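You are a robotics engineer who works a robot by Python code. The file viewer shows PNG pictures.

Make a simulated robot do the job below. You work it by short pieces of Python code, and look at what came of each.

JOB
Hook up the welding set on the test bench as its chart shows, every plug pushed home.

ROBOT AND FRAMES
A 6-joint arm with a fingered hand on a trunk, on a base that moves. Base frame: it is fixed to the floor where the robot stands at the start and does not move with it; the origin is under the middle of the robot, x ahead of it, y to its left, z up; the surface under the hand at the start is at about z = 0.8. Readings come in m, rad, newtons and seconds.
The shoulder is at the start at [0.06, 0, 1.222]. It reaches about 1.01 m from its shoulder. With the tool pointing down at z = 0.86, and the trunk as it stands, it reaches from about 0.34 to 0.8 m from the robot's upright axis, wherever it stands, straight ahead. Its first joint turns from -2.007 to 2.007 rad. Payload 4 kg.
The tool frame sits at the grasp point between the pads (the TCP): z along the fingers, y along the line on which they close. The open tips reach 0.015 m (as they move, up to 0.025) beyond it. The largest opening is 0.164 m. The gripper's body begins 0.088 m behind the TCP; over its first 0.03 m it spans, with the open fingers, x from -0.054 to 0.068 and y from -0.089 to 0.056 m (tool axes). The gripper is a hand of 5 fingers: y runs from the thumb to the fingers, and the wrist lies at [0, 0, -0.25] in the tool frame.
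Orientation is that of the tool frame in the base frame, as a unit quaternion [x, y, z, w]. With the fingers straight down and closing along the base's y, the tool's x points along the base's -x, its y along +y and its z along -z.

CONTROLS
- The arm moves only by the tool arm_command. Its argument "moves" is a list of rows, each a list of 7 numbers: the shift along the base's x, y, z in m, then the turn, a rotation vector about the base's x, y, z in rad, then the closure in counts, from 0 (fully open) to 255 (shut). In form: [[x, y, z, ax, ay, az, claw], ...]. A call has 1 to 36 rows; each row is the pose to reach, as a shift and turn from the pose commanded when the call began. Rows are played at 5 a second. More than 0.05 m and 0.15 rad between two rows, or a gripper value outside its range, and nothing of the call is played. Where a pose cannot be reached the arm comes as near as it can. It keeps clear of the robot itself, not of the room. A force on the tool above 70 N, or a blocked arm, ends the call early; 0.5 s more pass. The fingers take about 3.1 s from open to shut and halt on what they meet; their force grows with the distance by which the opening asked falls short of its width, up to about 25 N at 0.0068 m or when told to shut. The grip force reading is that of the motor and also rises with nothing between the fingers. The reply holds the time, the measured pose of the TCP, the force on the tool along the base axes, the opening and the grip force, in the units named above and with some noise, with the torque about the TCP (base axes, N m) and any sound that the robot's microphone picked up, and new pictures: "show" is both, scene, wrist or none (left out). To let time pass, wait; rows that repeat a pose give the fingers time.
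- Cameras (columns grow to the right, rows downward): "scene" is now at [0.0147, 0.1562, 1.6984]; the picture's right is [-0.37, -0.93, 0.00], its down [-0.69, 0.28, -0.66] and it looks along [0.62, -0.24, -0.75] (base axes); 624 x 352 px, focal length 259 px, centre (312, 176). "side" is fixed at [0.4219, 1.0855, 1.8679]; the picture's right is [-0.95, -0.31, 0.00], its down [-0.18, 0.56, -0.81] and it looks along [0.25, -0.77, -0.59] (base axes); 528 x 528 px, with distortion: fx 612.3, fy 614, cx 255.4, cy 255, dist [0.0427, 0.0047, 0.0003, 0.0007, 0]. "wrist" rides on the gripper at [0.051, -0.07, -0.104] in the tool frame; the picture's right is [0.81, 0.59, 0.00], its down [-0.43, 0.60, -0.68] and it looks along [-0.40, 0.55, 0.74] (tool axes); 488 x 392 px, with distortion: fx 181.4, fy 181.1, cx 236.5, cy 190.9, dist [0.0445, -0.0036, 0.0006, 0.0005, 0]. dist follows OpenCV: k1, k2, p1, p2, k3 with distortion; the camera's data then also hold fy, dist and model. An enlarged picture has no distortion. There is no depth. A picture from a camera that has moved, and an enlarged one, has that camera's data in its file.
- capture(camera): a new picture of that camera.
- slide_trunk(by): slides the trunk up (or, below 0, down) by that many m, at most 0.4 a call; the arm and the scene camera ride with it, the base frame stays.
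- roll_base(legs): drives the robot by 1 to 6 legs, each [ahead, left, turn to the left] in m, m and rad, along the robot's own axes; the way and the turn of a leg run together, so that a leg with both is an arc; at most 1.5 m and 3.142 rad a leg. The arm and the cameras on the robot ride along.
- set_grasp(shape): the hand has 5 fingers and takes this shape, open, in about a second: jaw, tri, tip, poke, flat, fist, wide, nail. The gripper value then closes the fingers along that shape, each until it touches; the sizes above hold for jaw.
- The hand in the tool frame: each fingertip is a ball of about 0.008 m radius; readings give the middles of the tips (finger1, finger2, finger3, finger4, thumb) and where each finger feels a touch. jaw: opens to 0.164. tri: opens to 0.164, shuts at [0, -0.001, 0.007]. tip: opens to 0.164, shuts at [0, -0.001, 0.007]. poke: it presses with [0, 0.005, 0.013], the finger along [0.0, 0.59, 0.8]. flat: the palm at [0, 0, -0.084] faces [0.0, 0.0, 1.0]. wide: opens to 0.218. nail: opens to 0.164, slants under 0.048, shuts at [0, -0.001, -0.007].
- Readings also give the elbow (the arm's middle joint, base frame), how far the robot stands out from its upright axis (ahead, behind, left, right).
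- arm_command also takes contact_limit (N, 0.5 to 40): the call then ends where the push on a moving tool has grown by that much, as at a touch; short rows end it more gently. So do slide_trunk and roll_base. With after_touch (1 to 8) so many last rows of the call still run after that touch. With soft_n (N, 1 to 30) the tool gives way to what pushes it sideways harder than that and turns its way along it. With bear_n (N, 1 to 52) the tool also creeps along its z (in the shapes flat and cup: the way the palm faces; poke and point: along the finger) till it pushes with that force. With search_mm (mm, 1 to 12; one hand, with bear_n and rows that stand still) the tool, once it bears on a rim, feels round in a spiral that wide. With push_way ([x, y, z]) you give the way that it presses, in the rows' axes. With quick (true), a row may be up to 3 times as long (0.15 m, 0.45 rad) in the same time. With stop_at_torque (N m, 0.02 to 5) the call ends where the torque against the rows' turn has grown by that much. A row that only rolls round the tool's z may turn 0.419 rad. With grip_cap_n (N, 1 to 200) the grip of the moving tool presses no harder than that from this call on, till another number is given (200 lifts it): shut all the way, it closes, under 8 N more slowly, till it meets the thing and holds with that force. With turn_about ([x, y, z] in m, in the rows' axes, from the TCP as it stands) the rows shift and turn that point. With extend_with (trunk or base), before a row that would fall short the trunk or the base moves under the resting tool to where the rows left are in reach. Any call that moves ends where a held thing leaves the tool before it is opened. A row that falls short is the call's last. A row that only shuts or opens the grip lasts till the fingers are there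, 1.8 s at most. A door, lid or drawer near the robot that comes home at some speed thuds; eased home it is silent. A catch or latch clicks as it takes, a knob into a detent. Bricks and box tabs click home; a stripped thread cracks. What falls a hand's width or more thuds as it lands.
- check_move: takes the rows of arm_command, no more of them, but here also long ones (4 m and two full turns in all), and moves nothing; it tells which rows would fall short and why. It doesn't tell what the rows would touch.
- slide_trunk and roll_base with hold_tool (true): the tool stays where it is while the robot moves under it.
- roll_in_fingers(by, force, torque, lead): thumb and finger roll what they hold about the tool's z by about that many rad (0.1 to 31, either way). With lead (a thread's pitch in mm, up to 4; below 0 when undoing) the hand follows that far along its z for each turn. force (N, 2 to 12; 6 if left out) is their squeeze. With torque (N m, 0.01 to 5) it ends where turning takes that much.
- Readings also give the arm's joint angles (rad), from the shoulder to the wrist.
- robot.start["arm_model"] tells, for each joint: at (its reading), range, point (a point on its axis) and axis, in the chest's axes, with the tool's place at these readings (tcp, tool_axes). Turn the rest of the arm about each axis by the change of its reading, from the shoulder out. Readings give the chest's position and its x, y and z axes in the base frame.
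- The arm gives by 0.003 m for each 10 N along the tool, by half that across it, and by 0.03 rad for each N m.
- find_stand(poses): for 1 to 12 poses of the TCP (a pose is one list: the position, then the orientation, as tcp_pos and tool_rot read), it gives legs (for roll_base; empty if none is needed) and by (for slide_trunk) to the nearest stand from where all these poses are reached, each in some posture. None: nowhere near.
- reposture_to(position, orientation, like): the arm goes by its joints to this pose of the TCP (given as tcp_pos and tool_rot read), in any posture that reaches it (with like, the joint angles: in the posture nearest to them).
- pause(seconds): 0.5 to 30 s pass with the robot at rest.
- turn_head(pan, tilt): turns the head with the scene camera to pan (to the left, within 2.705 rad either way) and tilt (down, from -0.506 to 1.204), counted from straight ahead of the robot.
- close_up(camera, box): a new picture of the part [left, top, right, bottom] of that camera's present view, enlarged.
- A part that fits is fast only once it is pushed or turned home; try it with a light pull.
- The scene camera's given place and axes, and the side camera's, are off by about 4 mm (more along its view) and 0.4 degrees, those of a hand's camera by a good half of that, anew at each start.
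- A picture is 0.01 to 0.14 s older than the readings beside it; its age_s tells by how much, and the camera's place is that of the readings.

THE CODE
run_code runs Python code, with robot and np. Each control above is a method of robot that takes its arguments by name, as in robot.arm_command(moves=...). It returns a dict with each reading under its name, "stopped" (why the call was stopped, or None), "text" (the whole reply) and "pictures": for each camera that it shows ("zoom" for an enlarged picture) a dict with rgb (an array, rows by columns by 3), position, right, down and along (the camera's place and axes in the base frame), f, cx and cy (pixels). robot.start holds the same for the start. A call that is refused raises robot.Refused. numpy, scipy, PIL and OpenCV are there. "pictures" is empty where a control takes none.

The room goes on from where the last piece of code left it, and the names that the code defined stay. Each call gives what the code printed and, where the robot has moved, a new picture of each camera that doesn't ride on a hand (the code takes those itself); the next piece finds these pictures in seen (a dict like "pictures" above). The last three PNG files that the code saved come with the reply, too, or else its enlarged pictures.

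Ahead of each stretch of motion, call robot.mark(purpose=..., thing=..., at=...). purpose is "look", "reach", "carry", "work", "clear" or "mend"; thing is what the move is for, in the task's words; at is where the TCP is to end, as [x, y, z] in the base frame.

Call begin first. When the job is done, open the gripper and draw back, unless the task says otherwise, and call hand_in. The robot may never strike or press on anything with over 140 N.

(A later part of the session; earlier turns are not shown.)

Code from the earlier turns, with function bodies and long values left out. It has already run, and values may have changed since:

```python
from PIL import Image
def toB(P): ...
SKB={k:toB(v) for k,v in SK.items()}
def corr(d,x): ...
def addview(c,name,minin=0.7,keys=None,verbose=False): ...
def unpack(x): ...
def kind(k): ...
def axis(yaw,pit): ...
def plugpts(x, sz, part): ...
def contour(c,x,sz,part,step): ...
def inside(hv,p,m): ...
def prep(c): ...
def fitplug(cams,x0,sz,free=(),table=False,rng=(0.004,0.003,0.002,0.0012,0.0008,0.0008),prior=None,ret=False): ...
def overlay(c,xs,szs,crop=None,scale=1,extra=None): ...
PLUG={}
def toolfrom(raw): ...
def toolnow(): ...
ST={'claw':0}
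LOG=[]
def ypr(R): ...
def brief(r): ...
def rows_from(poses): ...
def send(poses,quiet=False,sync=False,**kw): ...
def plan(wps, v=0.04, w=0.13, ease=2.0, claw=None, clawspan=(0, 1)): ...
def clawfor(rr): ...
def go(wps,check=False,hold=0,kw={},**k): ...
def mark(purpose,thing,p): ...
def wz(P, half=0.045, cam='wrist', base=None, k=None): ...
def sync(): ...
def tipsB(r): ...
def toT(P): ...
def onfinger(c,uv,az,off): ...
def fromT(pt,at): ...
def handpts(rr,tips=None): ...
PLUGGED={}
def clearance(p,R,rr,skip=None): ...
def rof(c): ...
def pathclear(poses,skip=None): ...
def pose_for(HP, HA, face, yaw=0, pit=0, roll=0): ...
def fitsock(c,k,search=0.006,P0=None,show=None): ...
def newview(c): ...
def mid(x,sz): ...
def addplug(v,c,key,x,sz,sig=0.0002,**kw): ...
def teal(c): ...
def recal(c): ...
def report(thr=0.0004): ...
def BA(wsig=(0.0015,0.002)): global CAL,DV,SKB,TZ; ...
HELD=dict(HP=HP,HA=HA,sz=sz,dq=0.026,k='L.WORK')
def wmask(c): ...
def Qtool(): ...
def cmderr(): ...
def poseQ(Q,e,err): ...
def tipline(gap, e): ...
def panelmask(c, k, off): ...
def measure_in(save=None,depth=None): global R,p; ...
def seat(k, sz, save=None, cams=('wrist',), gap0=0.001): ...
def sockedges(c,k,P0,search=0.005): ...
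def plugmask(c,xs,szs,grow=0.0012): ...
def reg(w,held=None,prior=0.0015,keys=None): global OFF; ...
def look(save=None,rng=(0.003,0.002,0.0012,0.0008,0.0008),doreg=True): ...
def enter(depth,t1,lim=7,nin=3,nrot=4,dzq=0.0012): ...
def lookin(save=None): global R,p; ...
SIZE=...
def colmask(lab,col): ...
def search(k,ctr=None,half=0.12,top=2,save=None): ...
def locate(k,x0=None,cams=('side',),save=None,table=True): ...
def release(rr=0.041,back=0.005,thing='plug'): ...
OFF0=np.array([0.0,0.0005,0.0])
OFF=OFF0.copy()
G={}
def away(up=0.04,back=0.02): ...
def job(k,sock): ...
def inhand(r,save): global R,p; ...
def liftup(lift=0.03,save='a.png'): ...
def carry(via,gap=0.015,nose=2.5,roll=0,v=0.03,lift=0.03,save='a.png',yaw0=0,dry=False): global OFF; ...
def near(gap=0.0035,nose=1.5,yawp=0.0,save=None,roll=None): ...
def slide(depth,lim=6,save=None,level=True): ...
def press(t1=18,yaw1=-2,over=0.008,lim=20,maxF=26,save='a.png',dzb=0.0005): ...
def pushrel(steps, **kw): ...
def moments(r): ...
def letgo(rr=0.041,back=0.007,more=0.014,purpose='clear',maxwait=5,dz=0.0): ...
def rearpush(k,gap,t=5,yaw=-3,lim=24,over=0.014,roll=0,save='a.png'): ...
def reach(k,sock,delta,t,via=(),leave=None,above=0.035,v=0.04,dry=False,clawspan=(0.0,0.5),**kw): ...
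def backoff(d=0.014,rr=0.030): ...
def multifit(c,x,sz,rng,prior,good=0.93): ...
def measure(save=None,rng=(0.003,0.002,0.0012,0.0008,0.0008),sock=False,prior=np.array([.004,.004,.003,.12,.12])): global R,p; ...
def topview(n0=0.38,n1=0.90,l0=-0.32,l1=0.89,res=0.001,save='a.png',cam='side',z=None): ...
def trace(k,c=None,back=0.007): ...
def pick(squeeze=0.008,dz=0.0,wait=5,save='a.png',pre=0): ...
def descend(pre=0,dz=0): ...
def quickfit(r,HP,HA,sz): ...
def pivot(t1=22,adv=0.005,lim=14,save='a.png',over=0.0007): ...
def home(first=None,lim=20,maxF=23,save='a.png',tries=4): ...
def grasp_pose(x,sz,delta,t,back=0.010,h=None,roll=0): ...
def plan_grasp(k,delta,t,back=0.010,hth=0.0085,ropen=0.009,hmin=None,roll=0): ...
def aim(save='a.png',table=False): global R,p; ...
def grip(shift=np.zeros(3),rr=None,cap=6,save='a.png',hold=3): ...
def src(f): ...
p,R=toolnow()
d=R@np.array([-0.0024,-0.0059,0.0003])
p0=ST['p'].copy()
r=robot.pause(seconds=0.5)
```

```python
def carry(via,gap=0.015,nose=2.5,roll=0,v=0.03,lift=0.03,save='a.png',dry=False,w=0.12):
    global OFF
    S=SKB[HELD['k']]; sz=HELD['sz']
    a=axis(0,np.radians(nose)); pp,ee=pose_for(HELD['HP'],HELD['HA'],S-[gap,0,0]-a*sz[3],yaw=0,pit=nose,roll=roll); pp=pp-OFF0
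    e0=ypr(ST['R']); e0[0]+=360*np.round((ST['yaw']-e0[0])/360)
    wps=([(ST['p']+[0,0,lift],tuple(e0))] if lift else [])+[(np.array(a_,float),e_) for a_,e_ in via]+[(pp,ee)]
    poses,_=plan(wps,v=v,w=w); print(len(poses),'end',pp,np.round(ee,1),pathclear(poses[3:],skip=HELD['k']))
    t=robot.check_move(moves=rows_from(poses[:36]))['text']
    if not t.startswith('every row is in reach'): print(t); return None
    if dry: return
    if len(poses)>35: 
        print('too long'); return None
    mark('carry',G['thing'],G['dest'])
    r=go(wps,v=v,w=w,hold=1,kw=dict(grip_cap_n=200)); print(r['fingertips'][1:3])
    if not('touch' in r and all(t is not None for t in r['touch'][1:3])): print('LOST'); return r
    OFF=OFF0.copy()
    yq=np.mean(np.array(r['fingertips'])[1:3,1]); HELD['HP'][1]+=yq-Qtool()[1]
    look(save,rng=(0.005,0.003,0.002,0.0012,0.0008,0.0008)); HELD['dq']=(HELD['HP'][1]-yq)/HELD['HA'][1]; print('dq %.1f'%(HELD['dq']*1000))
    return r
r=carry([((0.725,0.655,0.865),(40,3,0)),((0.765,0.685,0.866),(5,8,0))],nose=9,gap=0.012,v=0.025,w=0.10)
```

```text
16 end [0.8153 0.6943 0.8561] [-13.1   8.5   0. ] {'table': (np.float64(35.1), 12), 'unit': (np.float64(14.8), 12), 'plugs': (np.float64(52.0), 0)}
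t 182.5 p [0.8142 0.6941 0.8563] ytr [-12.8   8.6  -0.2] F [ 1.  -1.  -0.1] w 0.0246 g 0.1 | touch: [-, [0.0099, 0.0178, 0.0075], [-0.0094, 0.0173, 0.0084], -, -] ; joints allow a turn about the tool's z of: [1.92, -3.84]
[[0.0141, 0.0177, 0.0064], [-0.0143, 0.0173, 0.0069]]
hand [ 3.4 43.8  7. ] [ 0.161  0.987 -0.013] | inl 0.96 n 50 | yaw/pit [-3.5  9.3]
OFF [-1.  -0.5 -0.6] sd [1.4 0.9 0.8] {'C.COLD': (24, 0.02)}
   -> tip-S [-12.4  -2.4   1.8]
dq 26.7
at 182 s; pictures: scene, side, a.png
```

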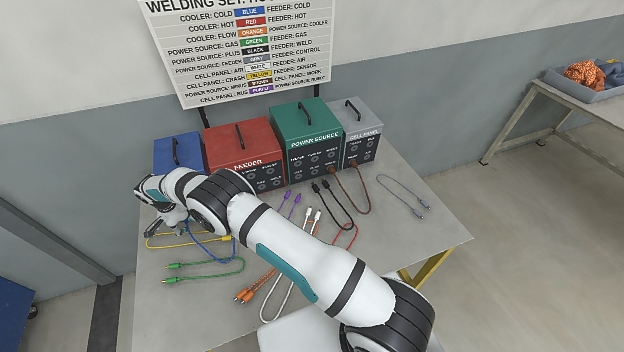

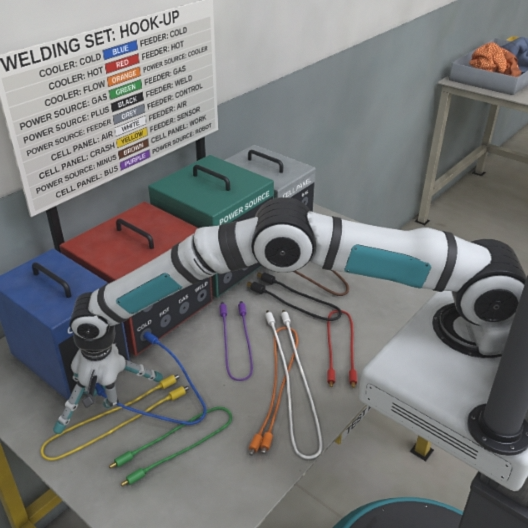

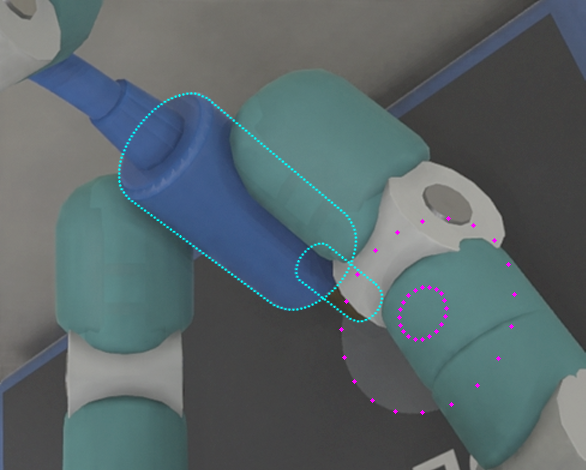

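```python
x=HELD['x']; sz=HELD['sz']; S=SKB['C.COLD']
an=np.linspace(0,2*np.pi,24,endpoint=False); cir=np.stack([0*an,np.cos(an),np.sin(an)],1)
ims=[]
for nm in('side','scene'):
    c=wz(x[:3],0.05,nm); c['rgb']=(255*(c['rgb']/255.)**0.7).astype(np.uint8); ims.append(overlay(c,[x],[sz],scale=1.0,extra=np.r_[S+cir*0.017]))
h=min(i.shape[0] for i in ims); Image.fromarray(np.hstack([i[:h] for i in ims])).save('a.png')
```

```text
at 182 s; pictures: a.png
```

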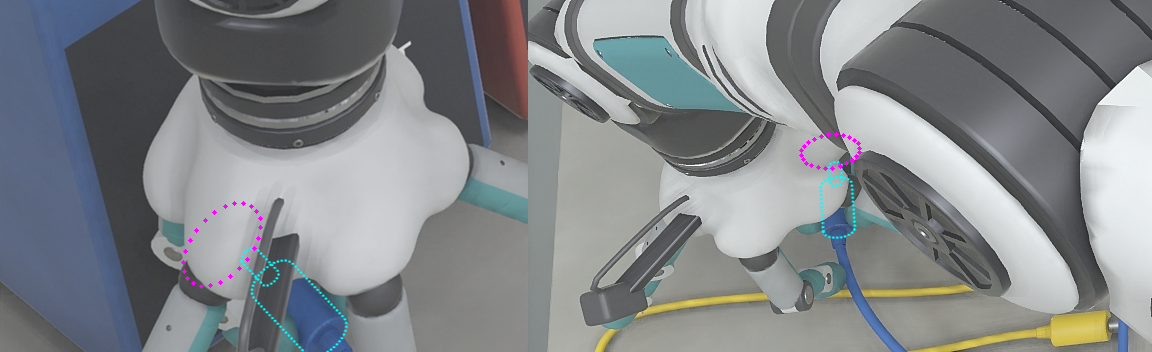

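```python
tip=near(nose=8.5,yawp=1.0,gap=0.003,save='a.png')
```

```text
t 183.9 p [0.8232 0.6914 0.8555] ytr [-8.3  7.7  0.1] F [-0.1  1.   0. ] w 0.0271 g 0.1 | touch: [-, [0.0091, 0.0182, 0.0062], [-0.0084, 0.0161, 0.0083], -, -] ; joints allow a turn about the tool's z of: [2.094, -3.84]
hand [ 3.2 43.5  7.3] [0.157 0.988 0.002] | inl 1.00 n 47 | yaw/pit [0.8 7.7]
OFF [-1.   0.4  1. ] sd [0.1 0.2 0.1] {'C.COLD': (31, 0.15), 'C.HOT': (99, 0.08), 'F.COLD': (47, 0.11)}
   -> tip-S [-4.1 -0.2 -0.6]
knuckle room 8.6
at 184 s; pictures: scene, side, a.png
```

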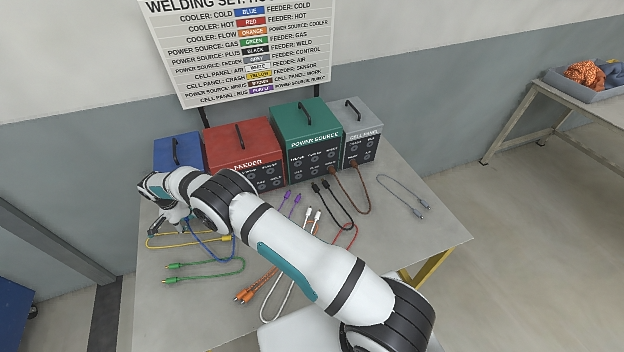

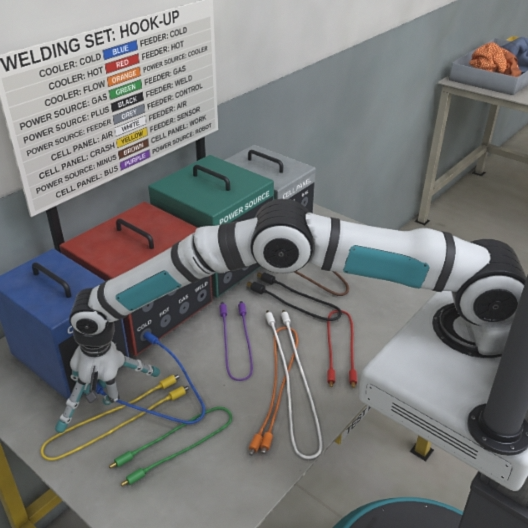

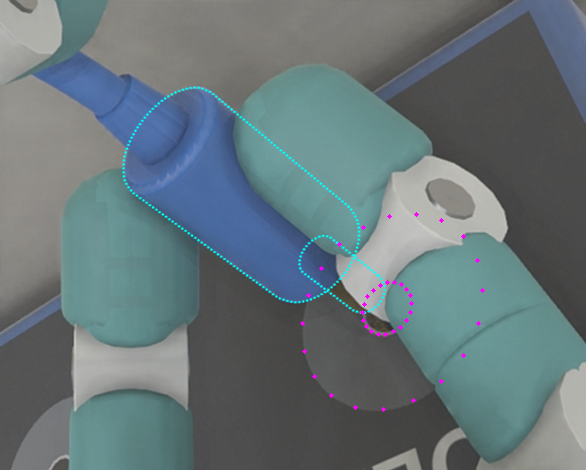

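```python
mark('work',G['thing'],G['dest']); gap=slide(0.0055,level=False,lim=5,save='a.png')
```

```text
t 185.4 p [0.8318 0.6927 0.8556] ytr [-8.4  7.7  0.1] F [-4.5 -0.5 -0.1] w 0.0245 g 0.1 | touch: [-, [0.0096, 0.0171, 0.0074], [-0.009, 0.0156, 0.0079], -, -] ; joints allow a turn about the tool's z of: [2.094, -3.84]
[[0.0139, 0.0163, 0.0067], [-0.0143, 0.0173, 0.0069]]
OFF [ 0.4 -1.1  0.8] sd [0.2 0.2 0.2] {'C.COLD': (31, 0.09), 'C.HOT': (141, 0.07)}
hand [ 2.5 43.5  6.9] [ 0.15   0.988 -0.041] | inl 1.00 n 45 | face gap 9.4, axis at panel [-1.1 -1.6] yaw/pit [ 0.4 10. ]
at 185 s; pictures: scene, side, a.png
```

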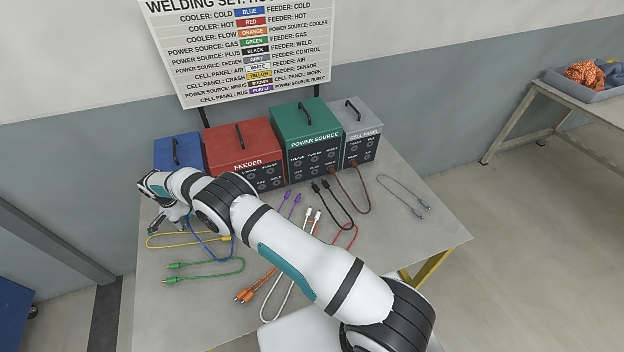

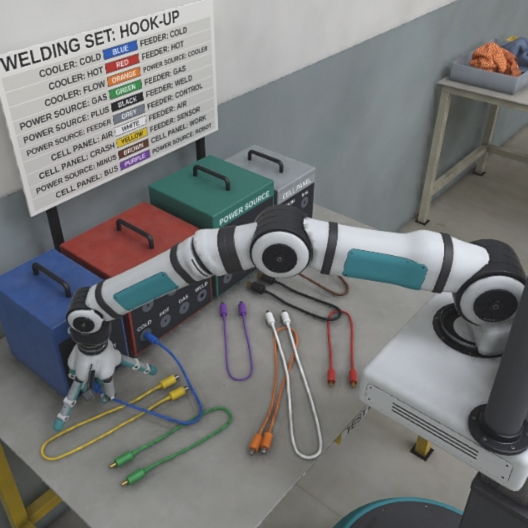

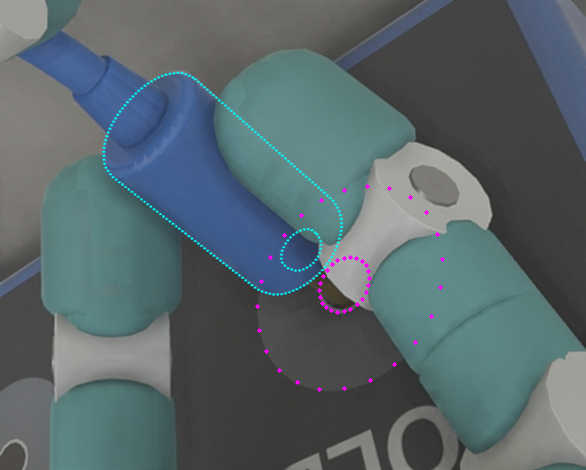

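```python
gap=pivot()
if 'snap' not in LOG[-1]['text']: gap=home()
```

```text
t 187.3 p [0.8365 0.6912 0.8569] ytr [-8.4 21.7  0.1] F [-6.1 -0.4 -2.1] w 0.0249 g 0.2 | touch: [-, [0.0072, 0.0159, 0.0069], [-0.0093, 0.0143, 0.0068], -, -] ; joints allow a turn about the tool's z of: [1.745, -4.014]
[[0.0128, 0.0158, 0.0063], [-0.014, 0.0157, 0.0063]]
   moment at socket [ 0.02  0.02 -0.03]
OFF [ 0.8 -0.7  1. ] sd [0.1 0.1 0.1] {'C.FLOW': (67, 0.11), 'C.COLD': (22, 0.04), 'C.HOT': (180, 0.08)}
hand [ 3.  39.  15.5] [0.148 0.931 0.333] | inl 0.97 n 38 | face gap 6.0, axis at panel [-0.1 -0.2] yaw/pit [0.1 2. ]
t 188.8 p [0.8432 0.6924 0.8566] ytr [-8.3 21.8  0. ] F [-11.   -0.8   1.6] w 0.0258 g 0.1 | touch: [-, [0.0088, 0.0143, 0.0075], [-0.0085, 0.0131, 0.0073], -, -] ; joints allow a turn about the tool's z of: [1.92, -4.014]
[[0.0133, 0.014, 0.0059], [-0.0125, 0.0136, 0.0058]]
   moment at socket [0.02 0.09 0.04]
t 189.9 p [0.845  0.6926 0.8591] ytr [-8.4 22.2  0.1] F [-13.8  -0.2   1. ] w 0.025 g 0.0 | touch: [-, [0.0087, 0.0142, 0.0067], [-0.009, 0.0128, 0.0077], -, -] ; joints allow a turn about the tool's z of: [1.745, -4.014] ; heard: snap
[[0.0133, 0.014, 0.0059], [-0.0125, 0.0136, 0.0058]]
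   moment at socket [ 0.01  0.01 -0.02]
OFF [ 0.3 -0.3  0.8] sd [0.2 0.2 0.1] {'C.FLOW': (45, 0.08), 'C.COLD': (24, 0.06), 'C.HOT': (180, 0.08)}
hand [ 3.1 35.9 15.1] [0.147 0.927 0.345] | inl 1.00 n 38 | face gap -0.1, axis at panel [0.2 0.1] yaw/pit [0.  1.8]
at 190 s; pictures: scene, side, a.png
```

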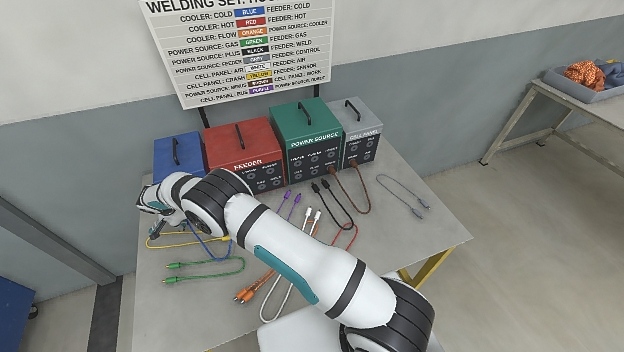

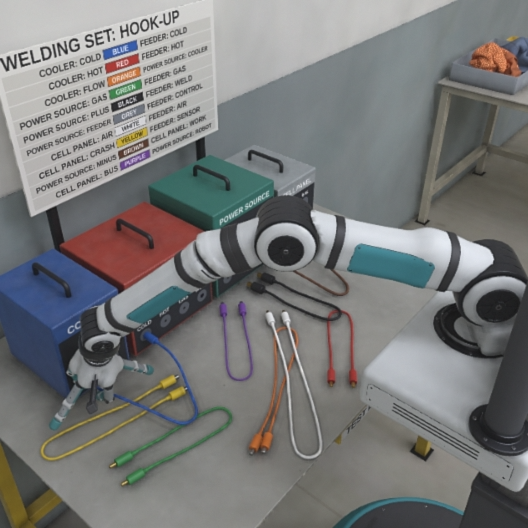

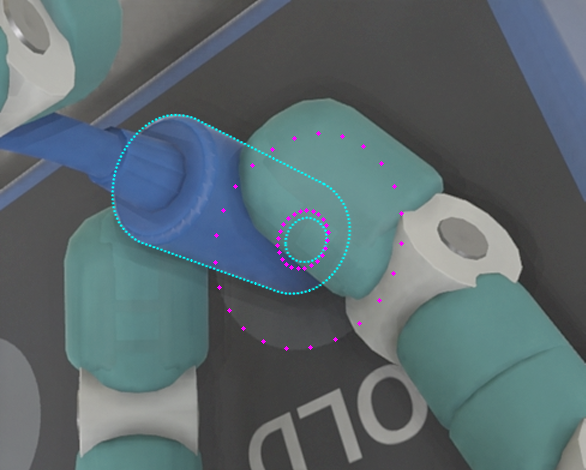

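```python
r=letgo(rr=0.035,back=0.004,more=0.011)
w=robot.capture(camera='wrist')['pictures']['wrist']; reg(w); x=seat('C.COLD',SIZE['hose'],'b.png'); PLUGGED['C.COLD']=0.009; print(PLUGGED)
```

```text
t 192.2 p [0.8337 0.6928 0.8614] ytr [-8.1 23.1  0.2] F [-4.4 -0.4  6. ] w 0.0545 g 0.0 | mean force: [-5.35, 5.31, 2.77] ; touch: [-, [0.0056, 0.0352, 0.0147], -, -, -] ; joints allow a turn about the tool's z of: [1.745, -4.189]
[[0.0076, 0.0347, 0.0053], [-0.0213, 0.028, 0.0073]]
192.8 [[0.0165, 0.0326, 0.0083], [-0.0213, 0.028, 0.0073]] [-1.8  0.   0.4] True False
193.3 [[0.0234, 0.0308, 0.0078], [-0.0213, 0.028, 0.0073]] [-0.5 -1.4  1.2] True False
193.8 [[0.0209, 0.0293, 0.0068], [-0.0213, 0.028, 0.0073]] [-0.2  0.6  0.8] False False
OFF [ 0.6 -0.6 -0.2] sd [0.1 0.1 0.1] {'C.FLOW': (82, 0.08), 'C.COLD': (43, 0.09), 'C.HOT': (175, 0.1), 'F.COLD': (26, 0.23)}
C.COLD face-S [-0.9  0.5  0.2] [0.2 1.9] inl 1.00 n 78
{'L.WORK': 0.013, 'P.MINUS': 0.013, 'F.COLD': 0.009, 'C.COLD': 0.009}
at 194 s; pictures: scene, side, b.png
```

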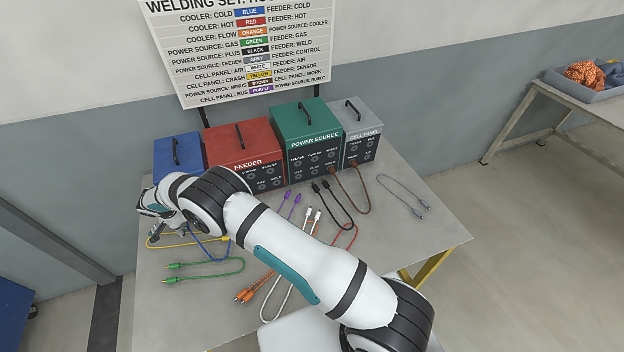

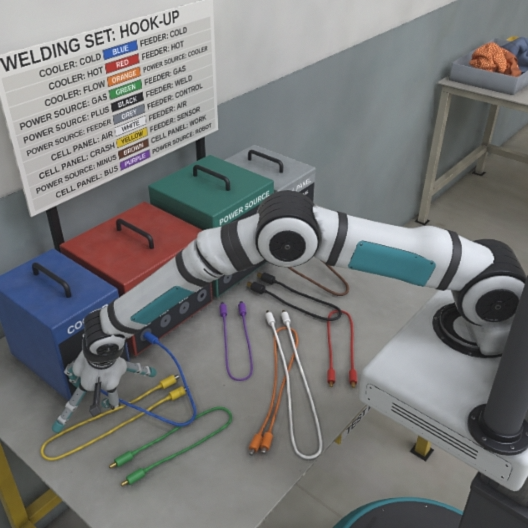

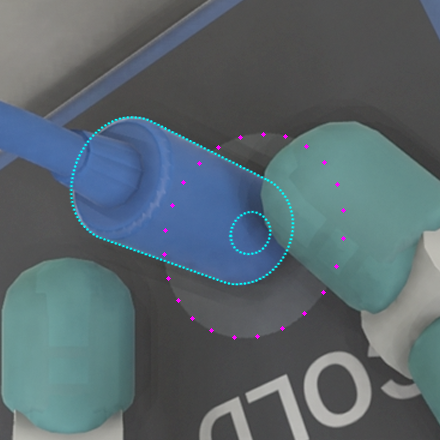

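```python
SIDE=robot.capture(camera='side')['pictures']['side']
topview(0.38,0.90,-0.32,0.89,0.001,save='a.png')
locate('white1'); locate('white2',save='b.png'); trace('white1'); trace('white2')
```

```text
white1 [0.7382 0.2253 0.8115] [-36.7  -0.2] moved [-0. -0.] inl 0.98 n 103
white2 [0.7078 0.1974 0.8115] [-40.2  -0.2] moved [ 0.2 -0.2] inl 0.90 n 102
lead offset (left +) behind Q: {22: -0.5, 32: -0.6, 42: -0.8, 52: -0.7, 62: -0.7, 72: -0.5, 82: -0.1}
lead offset (left +) behind Q: {22: -0.6, 32: -0.6, 42: -0.6, 52: -0.7, 62: -0.9, 72: -1.0, 82: -0.9}
at 194 s; pictures: a.png, b.png
```

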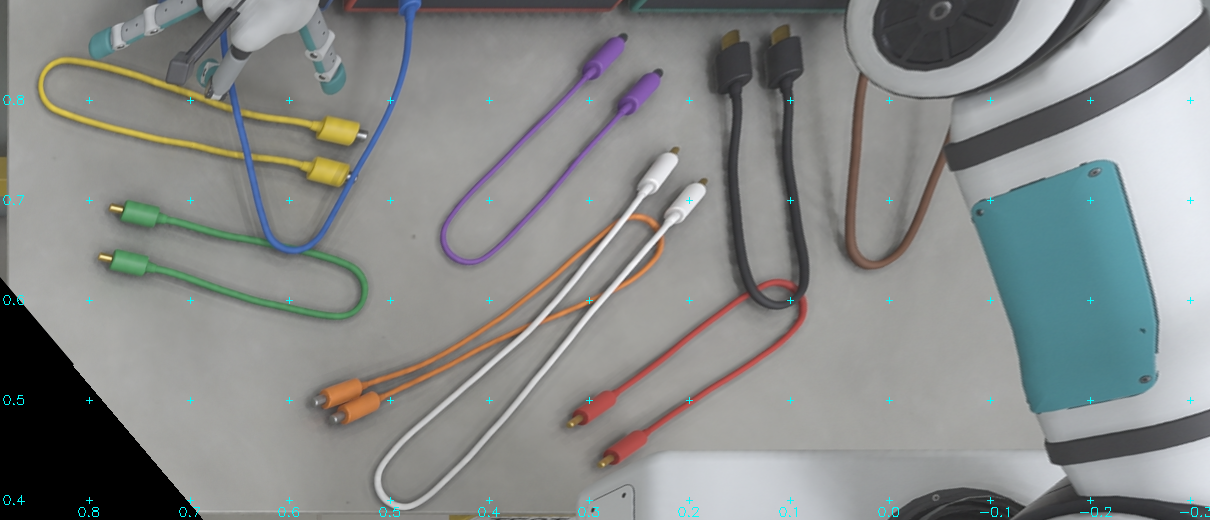

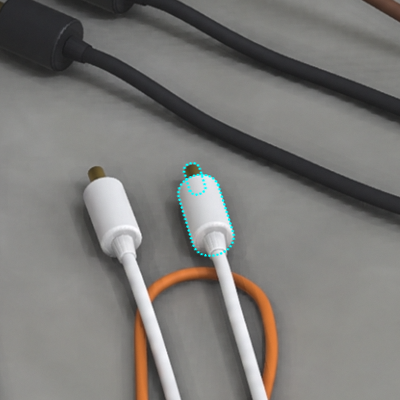

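```python
r=reach('white2','L.AIR',-12,0,via=[((0.735,0.52,0.925),(-25,6,0)),((0.68,0.30,0.885),(-47,0,0))],back=0.0085,ropen=0.007)
```

```text
grasp [0.6744 0.2315 0.8173] [-52.2   0.    0. ] h 8.5 rc 26.6 thumb at 11.4
17 {'table': (np.float64(34.3), 13), 'unit': (np.float64(52.7), 0), 'plugs': (np.float64(54.7), 0)} at grasp {'table': np.float64(-0.7), 'unit': np.float64(133.7), 'plugs': np.float64(158.3)}
t 198.2 p [0.6724 0.2321 0.8517] ytr [-52.2  -0.1   0. ] F [-0.7 -0.1 -0.8] w 0.0526 g 0.1 | joints allow a turn about the tool's z of: [2.094, -3.665]
[[0.0194, 0.0269, 0.007], [-0.0198, 0.0273, 0.0067]]
aim white2 d [ 0.7 -0.1 -0.3] [-0.6 -2. ] inl 0.99 n 87 track [-0.3  1.1 -1.2] [ 0.2 -0.1  0. ]
at 198 s; pictures: scene, side, a.png
```

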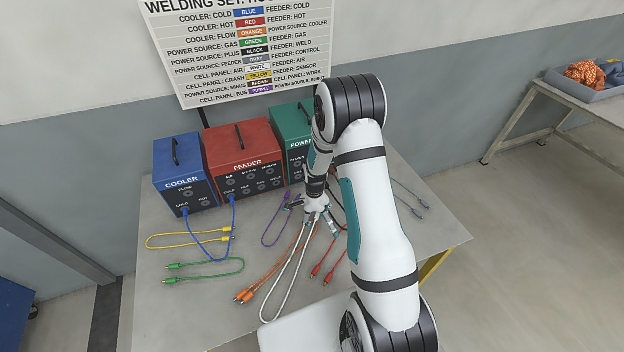

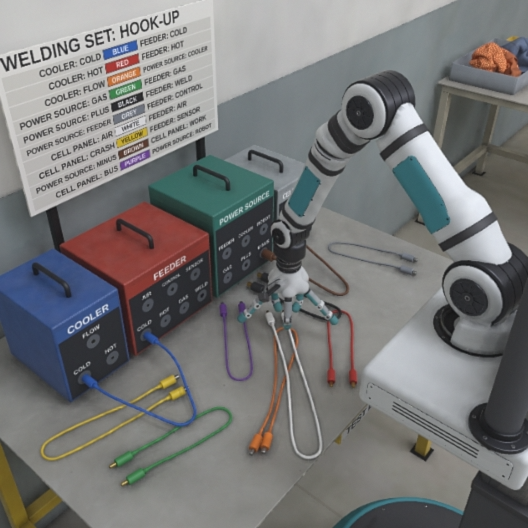

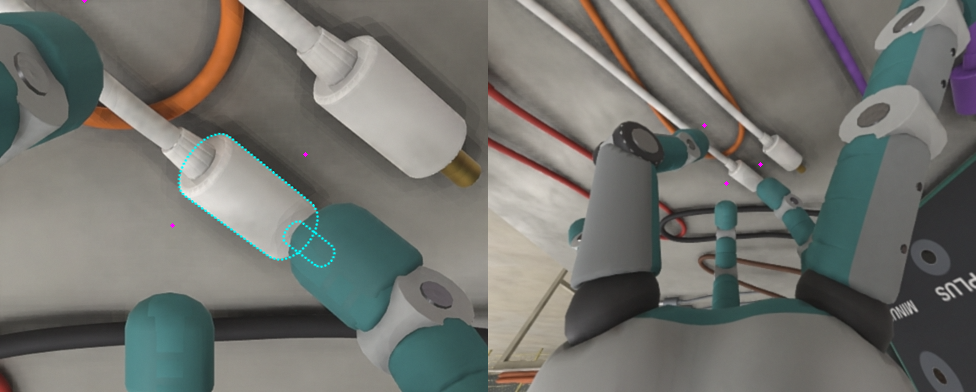

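```python
def down(**k):
    r=descend(**k); aim(); d=(G['pg']-p)@R; G['d']=d; print('corr tool',np.round(d*1000,1),'yaw err %.1f'%((G['eg'][0]-ypr(R)[0]+180)%360-180),'face',np.round(toT(G['x'][:3])*1000,1)); return r
r=down()
```

```text
t 200.4 p [0.6738 0.231  0.8169] ytr [-52.5  -0.    0. ] F [-0.1 -0.8 -0.6] w 0.0526 g 0.0 | joints allow a turn about the tool's z of: [2.094, -3.84]
[[0.0194, 0.0269, 0.007], [-0.0198, 0.0273, 0.0067]]
aim white2 d [-1.1  0.9 -0.3] [-1.  -2.8] inl 1.00 n 80 track [-2.   1.  -0.4] [ 0.3 -0.1  0. ]
corr tool [ 0.8 -0.5  0.2] yaw err -0.7 face [ 5.7 46.9  6.5]
at 200 s; pictures: scene, side, a.png
```

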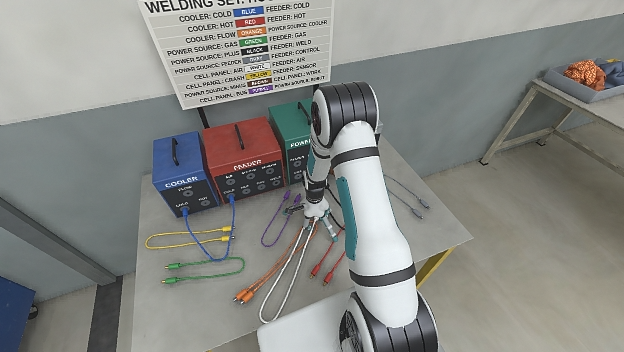

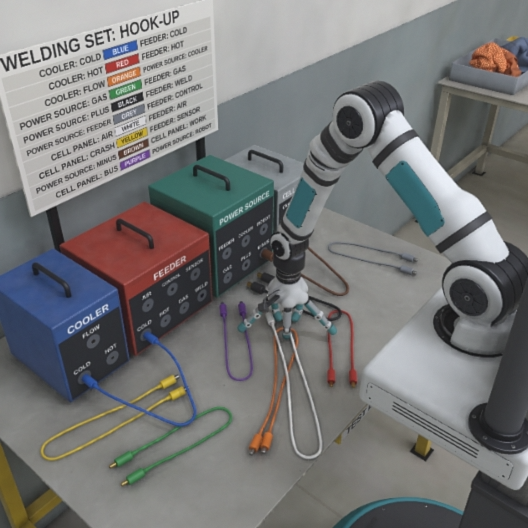

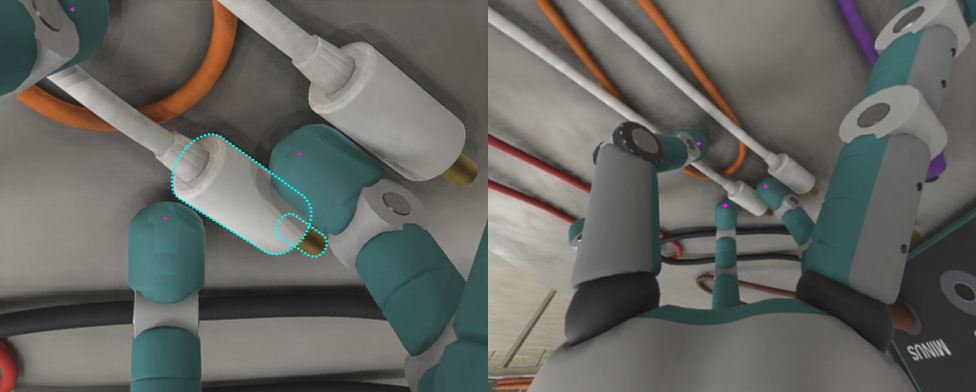

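```python
r=grip(shift=R@np.array([G['d'][0],G['d'][1],0]),cap=6,hold=4)
carry([((0.675,0.17,0.895),(-45,2,0)),((0.70,-0.04,0.905),(-22,6,0)),((0.765,-0.113,0.868),(-11,8,0))],nose=9,gap=0.012,dry=True)
```

```text
t 206.3 p [0.675  0.2316 0.8193] ytr [-52.5  -0.1   0. ] F [-0.8 -0.5 -0.2] w 0.0299 g 6.4 | touch: [-, [0.0096, 0.0151, 0.0074], [-0.009, 0.015, 0.0078], -, -] ; joints allow a turn about the tool's z of: [2.094, -3.84]
[[0.014, 0.0147, 0.0056], [-0.0151, 0.017, 0.0057]] [0.0003, -0.019, 0.0035]
hand [ 6.1 41.1  7.4] [0.258 0.965 0.055] | inl 1.00 n 41 | yaw/pit [-37.6  -3.4]
dq 26.1 Q [-0.6 15.8  6. ]
axis below tips 0.4 tips from rear [11.5  6.2]
19 end [ 0.8157 -0.1131  0.8531] [-15.1  12.6   0. ] {'table': (np.float64(30.7), 15), 'unit': (np.float64(17.0), 15), 'plugs': (np.float64(28.4), 15)}
at 206 s; pictures: scene, side, a.png
```

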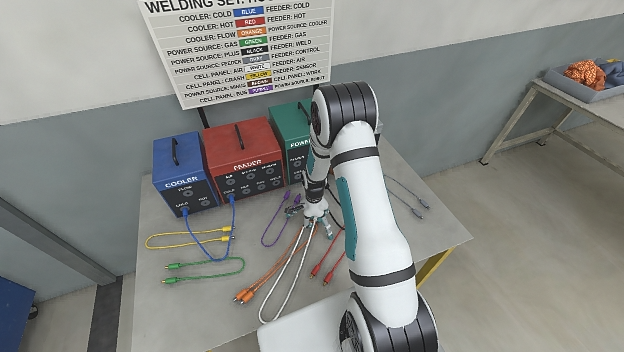

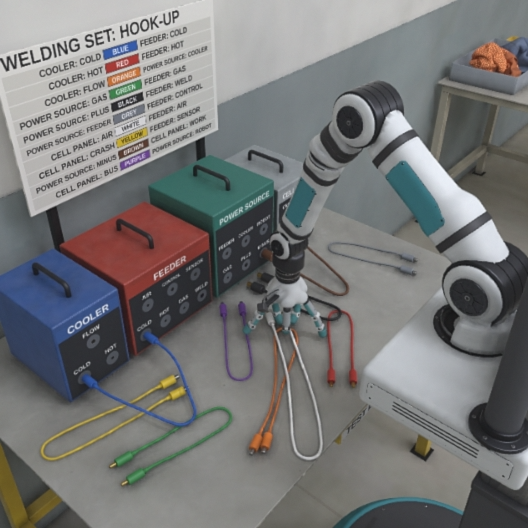

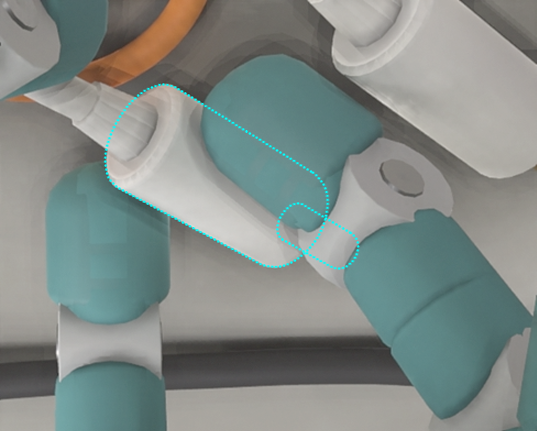

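```python
print(LOG[-1]['text'])
for r_ in LOG:
    if 150<r_['time']<207: print(r_['time'],'g',r_['finger_force'],'w',r_['width'],np.round(np.array(r_['fingertips'])*1000).astype(int).tolist(),[t is not None for t in r_['touch']] if 'touch' in r_ else '', r_['stopped'])
print(ST['claw'])
c=wz(toB(LOG[-1]['tcp_pos']),0.08,'side'); c2=wz(toB(LOG[-1]['tcp_pos']),0.08,'scene'); w=robot.capture(camera='wrist')['pictures']['wrist']
Image.fromarray(np.hstack([c['rgb'][:352],c2['rgb'][:352],w['rgb'][:352]])).save('a.png')
```

```text
time: 206.3
tcp_pos: [0.7125, -0.0392, 0.8193]
tool_rot: [0.991, 0.134, 0.0, -0.001]
wrist_force: [-0.9, -0.2, -0.2]
wrist_torque: [0.03, 0.0, 0.0]
width: 0.0299
finger_force: 6.4
shape: tri
fingertips: [[0.097, -0.0322, 0.0018], [0.014, 0.0147, 0.0056], [-0.0151, 0.017, 0.0057], [-0.0889, -0.0291, 0.0049], [0.0003, -0.019, 0.0035]]
touch: [-, [0.0096, 0.0151, 0.0074], [-0.009, 0.015, 0.0078], -, -]
joint angles: [0.12, 0.819, 0.0, 1.957, 0.007, 0.367, 0.792]
elbow: [0.5518, 0.0487, 1.4341]
joints allow a turn about the tool's z of: [2.094, -3.84]
trunk travel left (down, up): [-0.75, 0.24]
robot x, y, heading: [0.2455, 0.2095, -0.381]
stands out: [0.594, 0.314, 0.312, 0.309]
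chest position: [0.2496, 0.2073, 1.2203]
chest axes: [[0.9273, -0.3743, -0.0017], [0.3743, 0.9273, -0.0006], [0.0018, -0.0001, 1.0]]
head pan, tilt: [-0.377, 0.843]
150.2 g 0.0 w 0.029 [[113, -37, -11], [14, 17, 8], [-14, 18, 6], [-113, -36, -12], [-1, -22, 6]] [False, True, True, False, False] None
151.7 g 0.1 w 0.0283 [[113, -37, -11], [14, 17, 8], [-14, 18, 6], [-113, -36, -12], [1, -23, 7]] [False, True, True, False, False] None
153.8 g 0.0 w 0.0288 [[113, -37, -11], [13, 17, 6], [-14, 18, 6], [-113, -36, -12], [0, -21, 7]] [False, True, True, False, False] None
155.3 g 0.1 w 0.0292 [[113, -37, -11], [13, 15, 6], [-14, 16, 6], [-113, -36, -12], [0, -22, 6]] [False, True, True, False, False] None
157.6 g 0.0 w 0.052 [[113, -37, -11], [15, 33, 8], [-14, 32, 6], [-113, -36, -12], [0, -34, 7]] [False, True, True, False, False] None
161.3 g 0.0 w 0.053 [[113, -37, -11], [21, 28, 7], [-22, 28, 6], [-113, -36, -12], [0, -34, 7]]  None
163.5 g 0.1 w 0.053 [[113, -37, -11], [21, 28, 7], [-20, 28, 8], [-113, -36, -12], [0, -34, 7]]  None
165.0 g 5.1 w 0.0305 [[103, -34, -2], [14, 16, 5], [-14, 17, 6], [-98, -33, 1], [0, -19, 4]] [False, True, True, False, False] None
165.6 g 4.9 w 0.03 [[102, -33, -1], [14, 16, 5], [-14, 16, 5], [-102, -33, -2], [0, -18, 4]] [False, True, True, False, False] None
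166.0 g 5.6 w 0.03 [[102, -33, -1], [14, 16, 5], [-14, 16, 5], [-102, -33, -2], [0, -18, 4]] [False, True, True, False, False] None
167.6 g 0.0 w 0.0523 [[110, -36, -8], [20, 28, 7], [-20, 26, 7], [-114, -36, -11], [0, -33, 6]]  None
169.2 g 0.0 w 0.0523 [[110, -36, -8], [20, 28, 7], [-20, 29, 7], [-114, -36, -11], [0, -33, 6]]  None
171.8 g 0.1 w 0.0525 [[110, -36, -8], [20, 28, 7], [-20, 29, 7], [-114, -36, -11], [0, -33, 6]]  None
173.2 g 5.9 w 0.0288 [[102, -33, -2], [15, 13, 6], [-16, 16, 6], [-105, -34, -4], [0, -18, 4]] [False, True, True, True, False] None
175.3 g 0.2 w 0.049 [[114, -36, -10], [19, 27, 7], [-18, 27, 7], [-110, -35, -7], [0, -33, 7]]  None
176.1 g 0.1 w 0.0492 [[114, -36, -10], [19, 26, 8], [-18, 27, 7], [-110, -35, -7], [0, -33, 7]]  None
178.0 g 0.0 w 0.0252 [[110, -36, -9], [15, 15, 7], [-15, 19, 8], [-112, -37, -11], [0, -21, 6]] [False, True, True, False, False] None
182.5 g 0.1 w 0.0246 [[112, -36, -10], [14, 18, 6], [-14, 17, 7], [-112, -37, -11], [0, -21, 7]] [False, True, True, False, False] None
183.9 g 0.1 w 0.0271 [[112, -36, -10], [14, 18, 6], [-14, 17, 7], [-112, -37, -11], [0, -21, 6]] [False, True, True, False, False] None
185.4 g 0.1 w 0.0245 [[112, -36, -10], [14, 16, 7], [-14, 17, 7], [-112, -37, -11], [1, -22, 7]] [False, True, True, False, False] None
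187.3 g 0.2 w 0.0249 [[112, -36, -10], [13, 16, 6], [-14, 16, 6], [-112, -37, -11], [0, -20, 6]] [False, True, True, False, False] None
188.8 g 0.1 w 0.0258 [[112, -36, -10], [13, 14, 6], [-12, 14, 6], [-112, -37, -11], [0, -22, 7]] [False, True, True, False, False] None
189.9 g 0.0 w 0.025 [[112, -36, -10], [13, 14, 6], [-12, 14, 6], [-112, -37, -11], [-1, -20, 6]] [False, True, True, False, False] None
192.2 g 0.0 w 0.0545 [[112, -36, -10], [8, 35, 5], [-21, 28, 7], [-112, -37, -11], [0, -35, 6]] [False, True, False, False, False] None
198.2 g 0.1 w 0.0526 [[112, -36, -10], [19, 27, 7], [-20, 27, 7], [-112, -37, -11], [0, -34, 6]]  None
200.4 g 0.0 w 0.0526 [[112, -36, -10], [19, 27, 7], [-20, 27, 7], [-112, -37, -11], [0, -34, 6]]  None
206.3 g 6.4 w 0.0299 [[97, -32, 2], [14, 15, 6], [-15, 17, 6], [-89, -29, 5], [0, -19, 4]] [False, True, True, False, False] None
215.26284035552163
at 206 s; pictures: a.png
```

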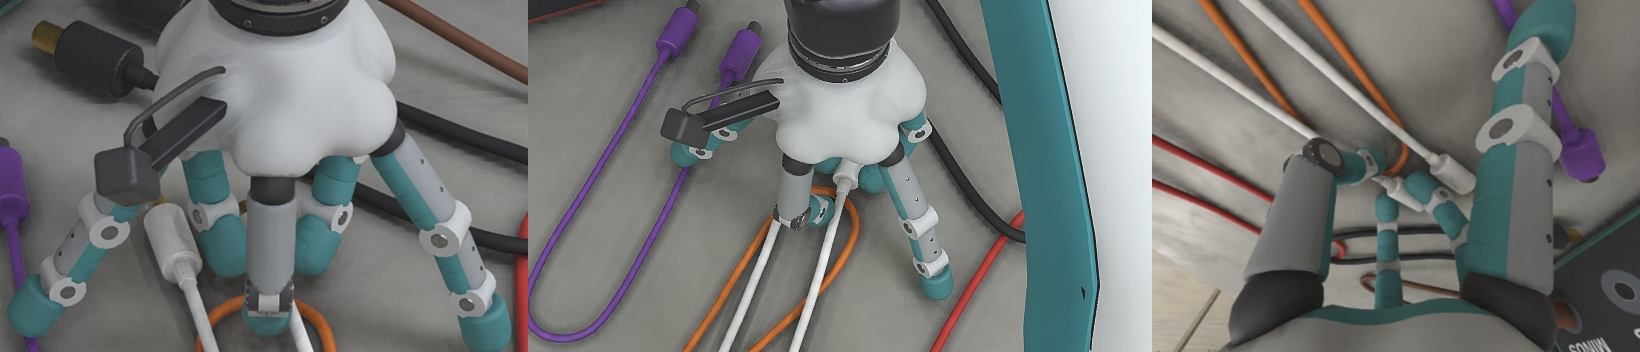

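```python
mark('carry',G['thing'],G['dest']); p0=ST['p'].copy()
r=send([(p0+[0,0,z],ST['R'],ST['claw']) for z in(0.0003,0.001,0.002,0.004,0.006)],grip_cap_n=200); print(np.round(np.array(r['fingertips'])*1000,1).tolist()); inhand(r,'a.png')
```

```text
t 207.8 p [0.6744 0.2326 0.8263] ytr [-52.4  -0.    0. ] F [ 0.2 -0.2  0.8] w 0.0256 g 0.2 | touch: [-, [0.0094, 0.0174, 0.0157], [-0.0078, 0.0172, 0.0142], -, -] ; joints allow a turn about the tool's z of: [2.094, -3.84]
[[107.6, -35.1, -7.9], [14.5, 16.3, 7.1], [-13.1, 16.8, 7.5], [-107.3, -34.4, -5.9], [-0.6, -22.0, 7.2]]
hand [ 6.1 46.2 13.9] [0.203 0.979 0.019] | inl 0.93 n 40 | yaw/pit [-40.8  -1.2]
dq 30.2 Q [ 0.  16.5 13.3]
at 208 s; pictures: scene, side, a.png
```

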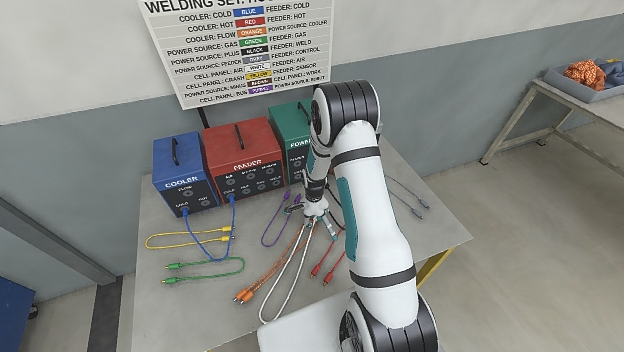

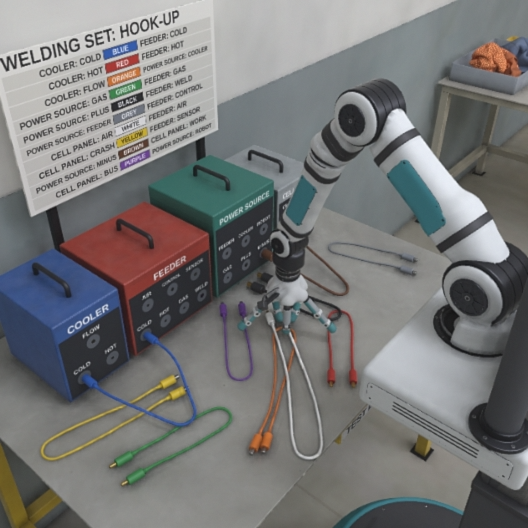

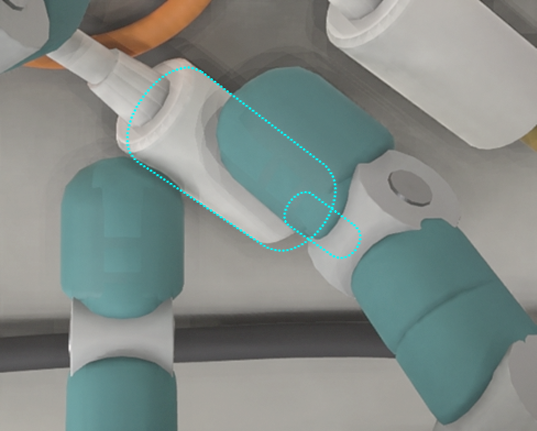

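```python
r=robot.pause(seconds=0.5); print(np.round(np.array(r['fingertips'])*1000,1).tolist(),r.get('touch'),r['finger_force'],r['width'])
x0=G['x'].copy(); print('before',x0[:3],np.degrees(x0[3:])); PLUG['white2']=(x0,PLUG['white2'][1])
aim(); print(G['x'][:3],np.degrees(G['x'][3:])); d=(G['pg']-p)@R; print('corr tool',np.round(d*1000,1),'face',np.round(toT(G['x'][:3])*1000,1))
```

```text
[[112.6, -36.9, -10.7], [12.0, 17.5, 7.4], [-14.3, 18.2, 7.2], [-112.5, -36.5, -11.1], [0.5, -20.4, 5.6]] [None, [0.0088, 0.0204, 0.0157], [-0.0091, 0.019, 0.0153], None, None] 0.1 0.0266
before [0.7067 0.1983 0.8112] [-41.2123  -2.9149]
aim white2 d [-2.9  2.3 -0.2] [-0.2  1.4] inl 1.00 n 46 track [-1.8  0.3  0.9] [ 0.3 -0.1 -0. ]
[0.7038 0.2006 0.811 ] [-41.4621  -1.5304]
corr tool [-0.5 -4.2  8.2] face [ 4.2 43.3 14.7]
at 209 s; pictures: scene, side, a.png
```

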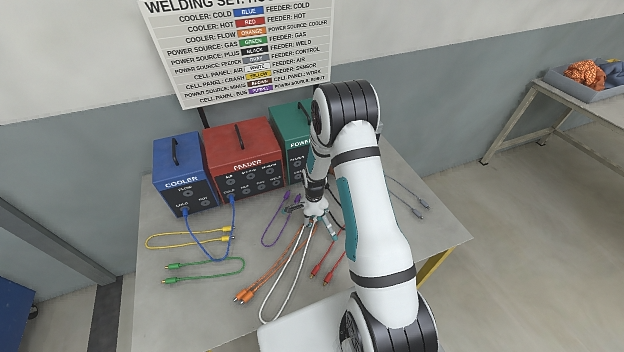

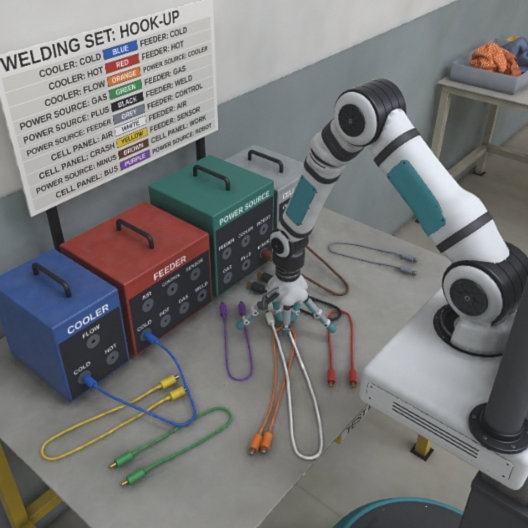

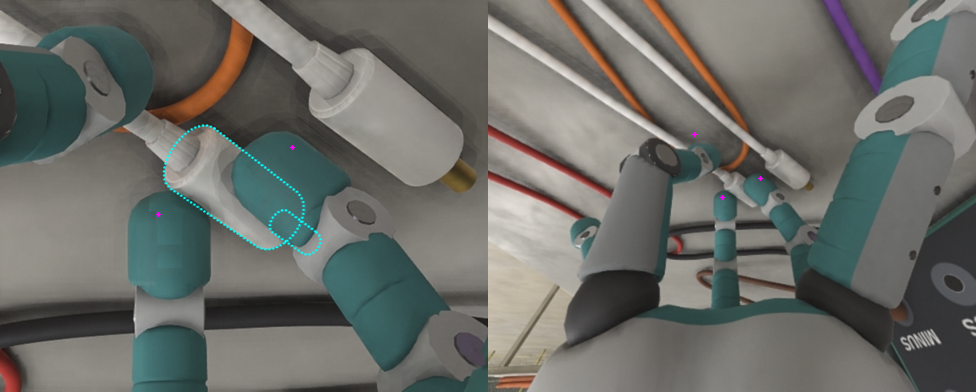

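```python
PLUG['white2']=(G['x'].copy(),PLUG['white2'][1])
mark('mend',G['thing'],G['pg']); p0=ST['p'].copy(); c=clawfor(G['ro'])
d=G['pg']-p
r=send([(p0+np.r_[d[:2],0]*u,ST['R'],c) for u in(0.5,1,1,1)]); print(r['fingertips'][1:3])
for i in range(3):
    if 'touch' not in r: break
    r=robot.pause(seconds=0.5); print(r['fingertips'][1:3],r.get('touch'))
aim(); print(G['x'][:3],np.degrees(G['x'][3:])); d=(G['pg']-p)@R; print('corr tool',np.round(d*1000,1),'face',np.round(toT(G['x'][:3])*1000,1))
```

```text
t 209.7 p [0.671  0.2352 0.826 ] ytr [-52.5  -0.    0. ] F [-0.2  0.8  0.1] w 0.0528 g 0.1 | mean force: [-0.03, -0.04, -0.14] ; joints allow a turn about the tool's z of: [2.094, -3.84]
[[0.0198, 0.0285, 0.0056], [-0.0202, 0.028, 0.0059]]
aim white2 d [ 1.1 -0.5 -0.2] [ 1.2 -2. ] inl 1.00 n 83 track [-0.6  0.2 -0.2] [ 0.3 -0.1  0. ]
[0.7049 0.2001 0.8108] [-40.2903  -3.4893]
corr tool [-1.2  0.4  7.1] face [ 4.5 47.8 13.8]
at 210 s; pictures: scene, side, a.png
```

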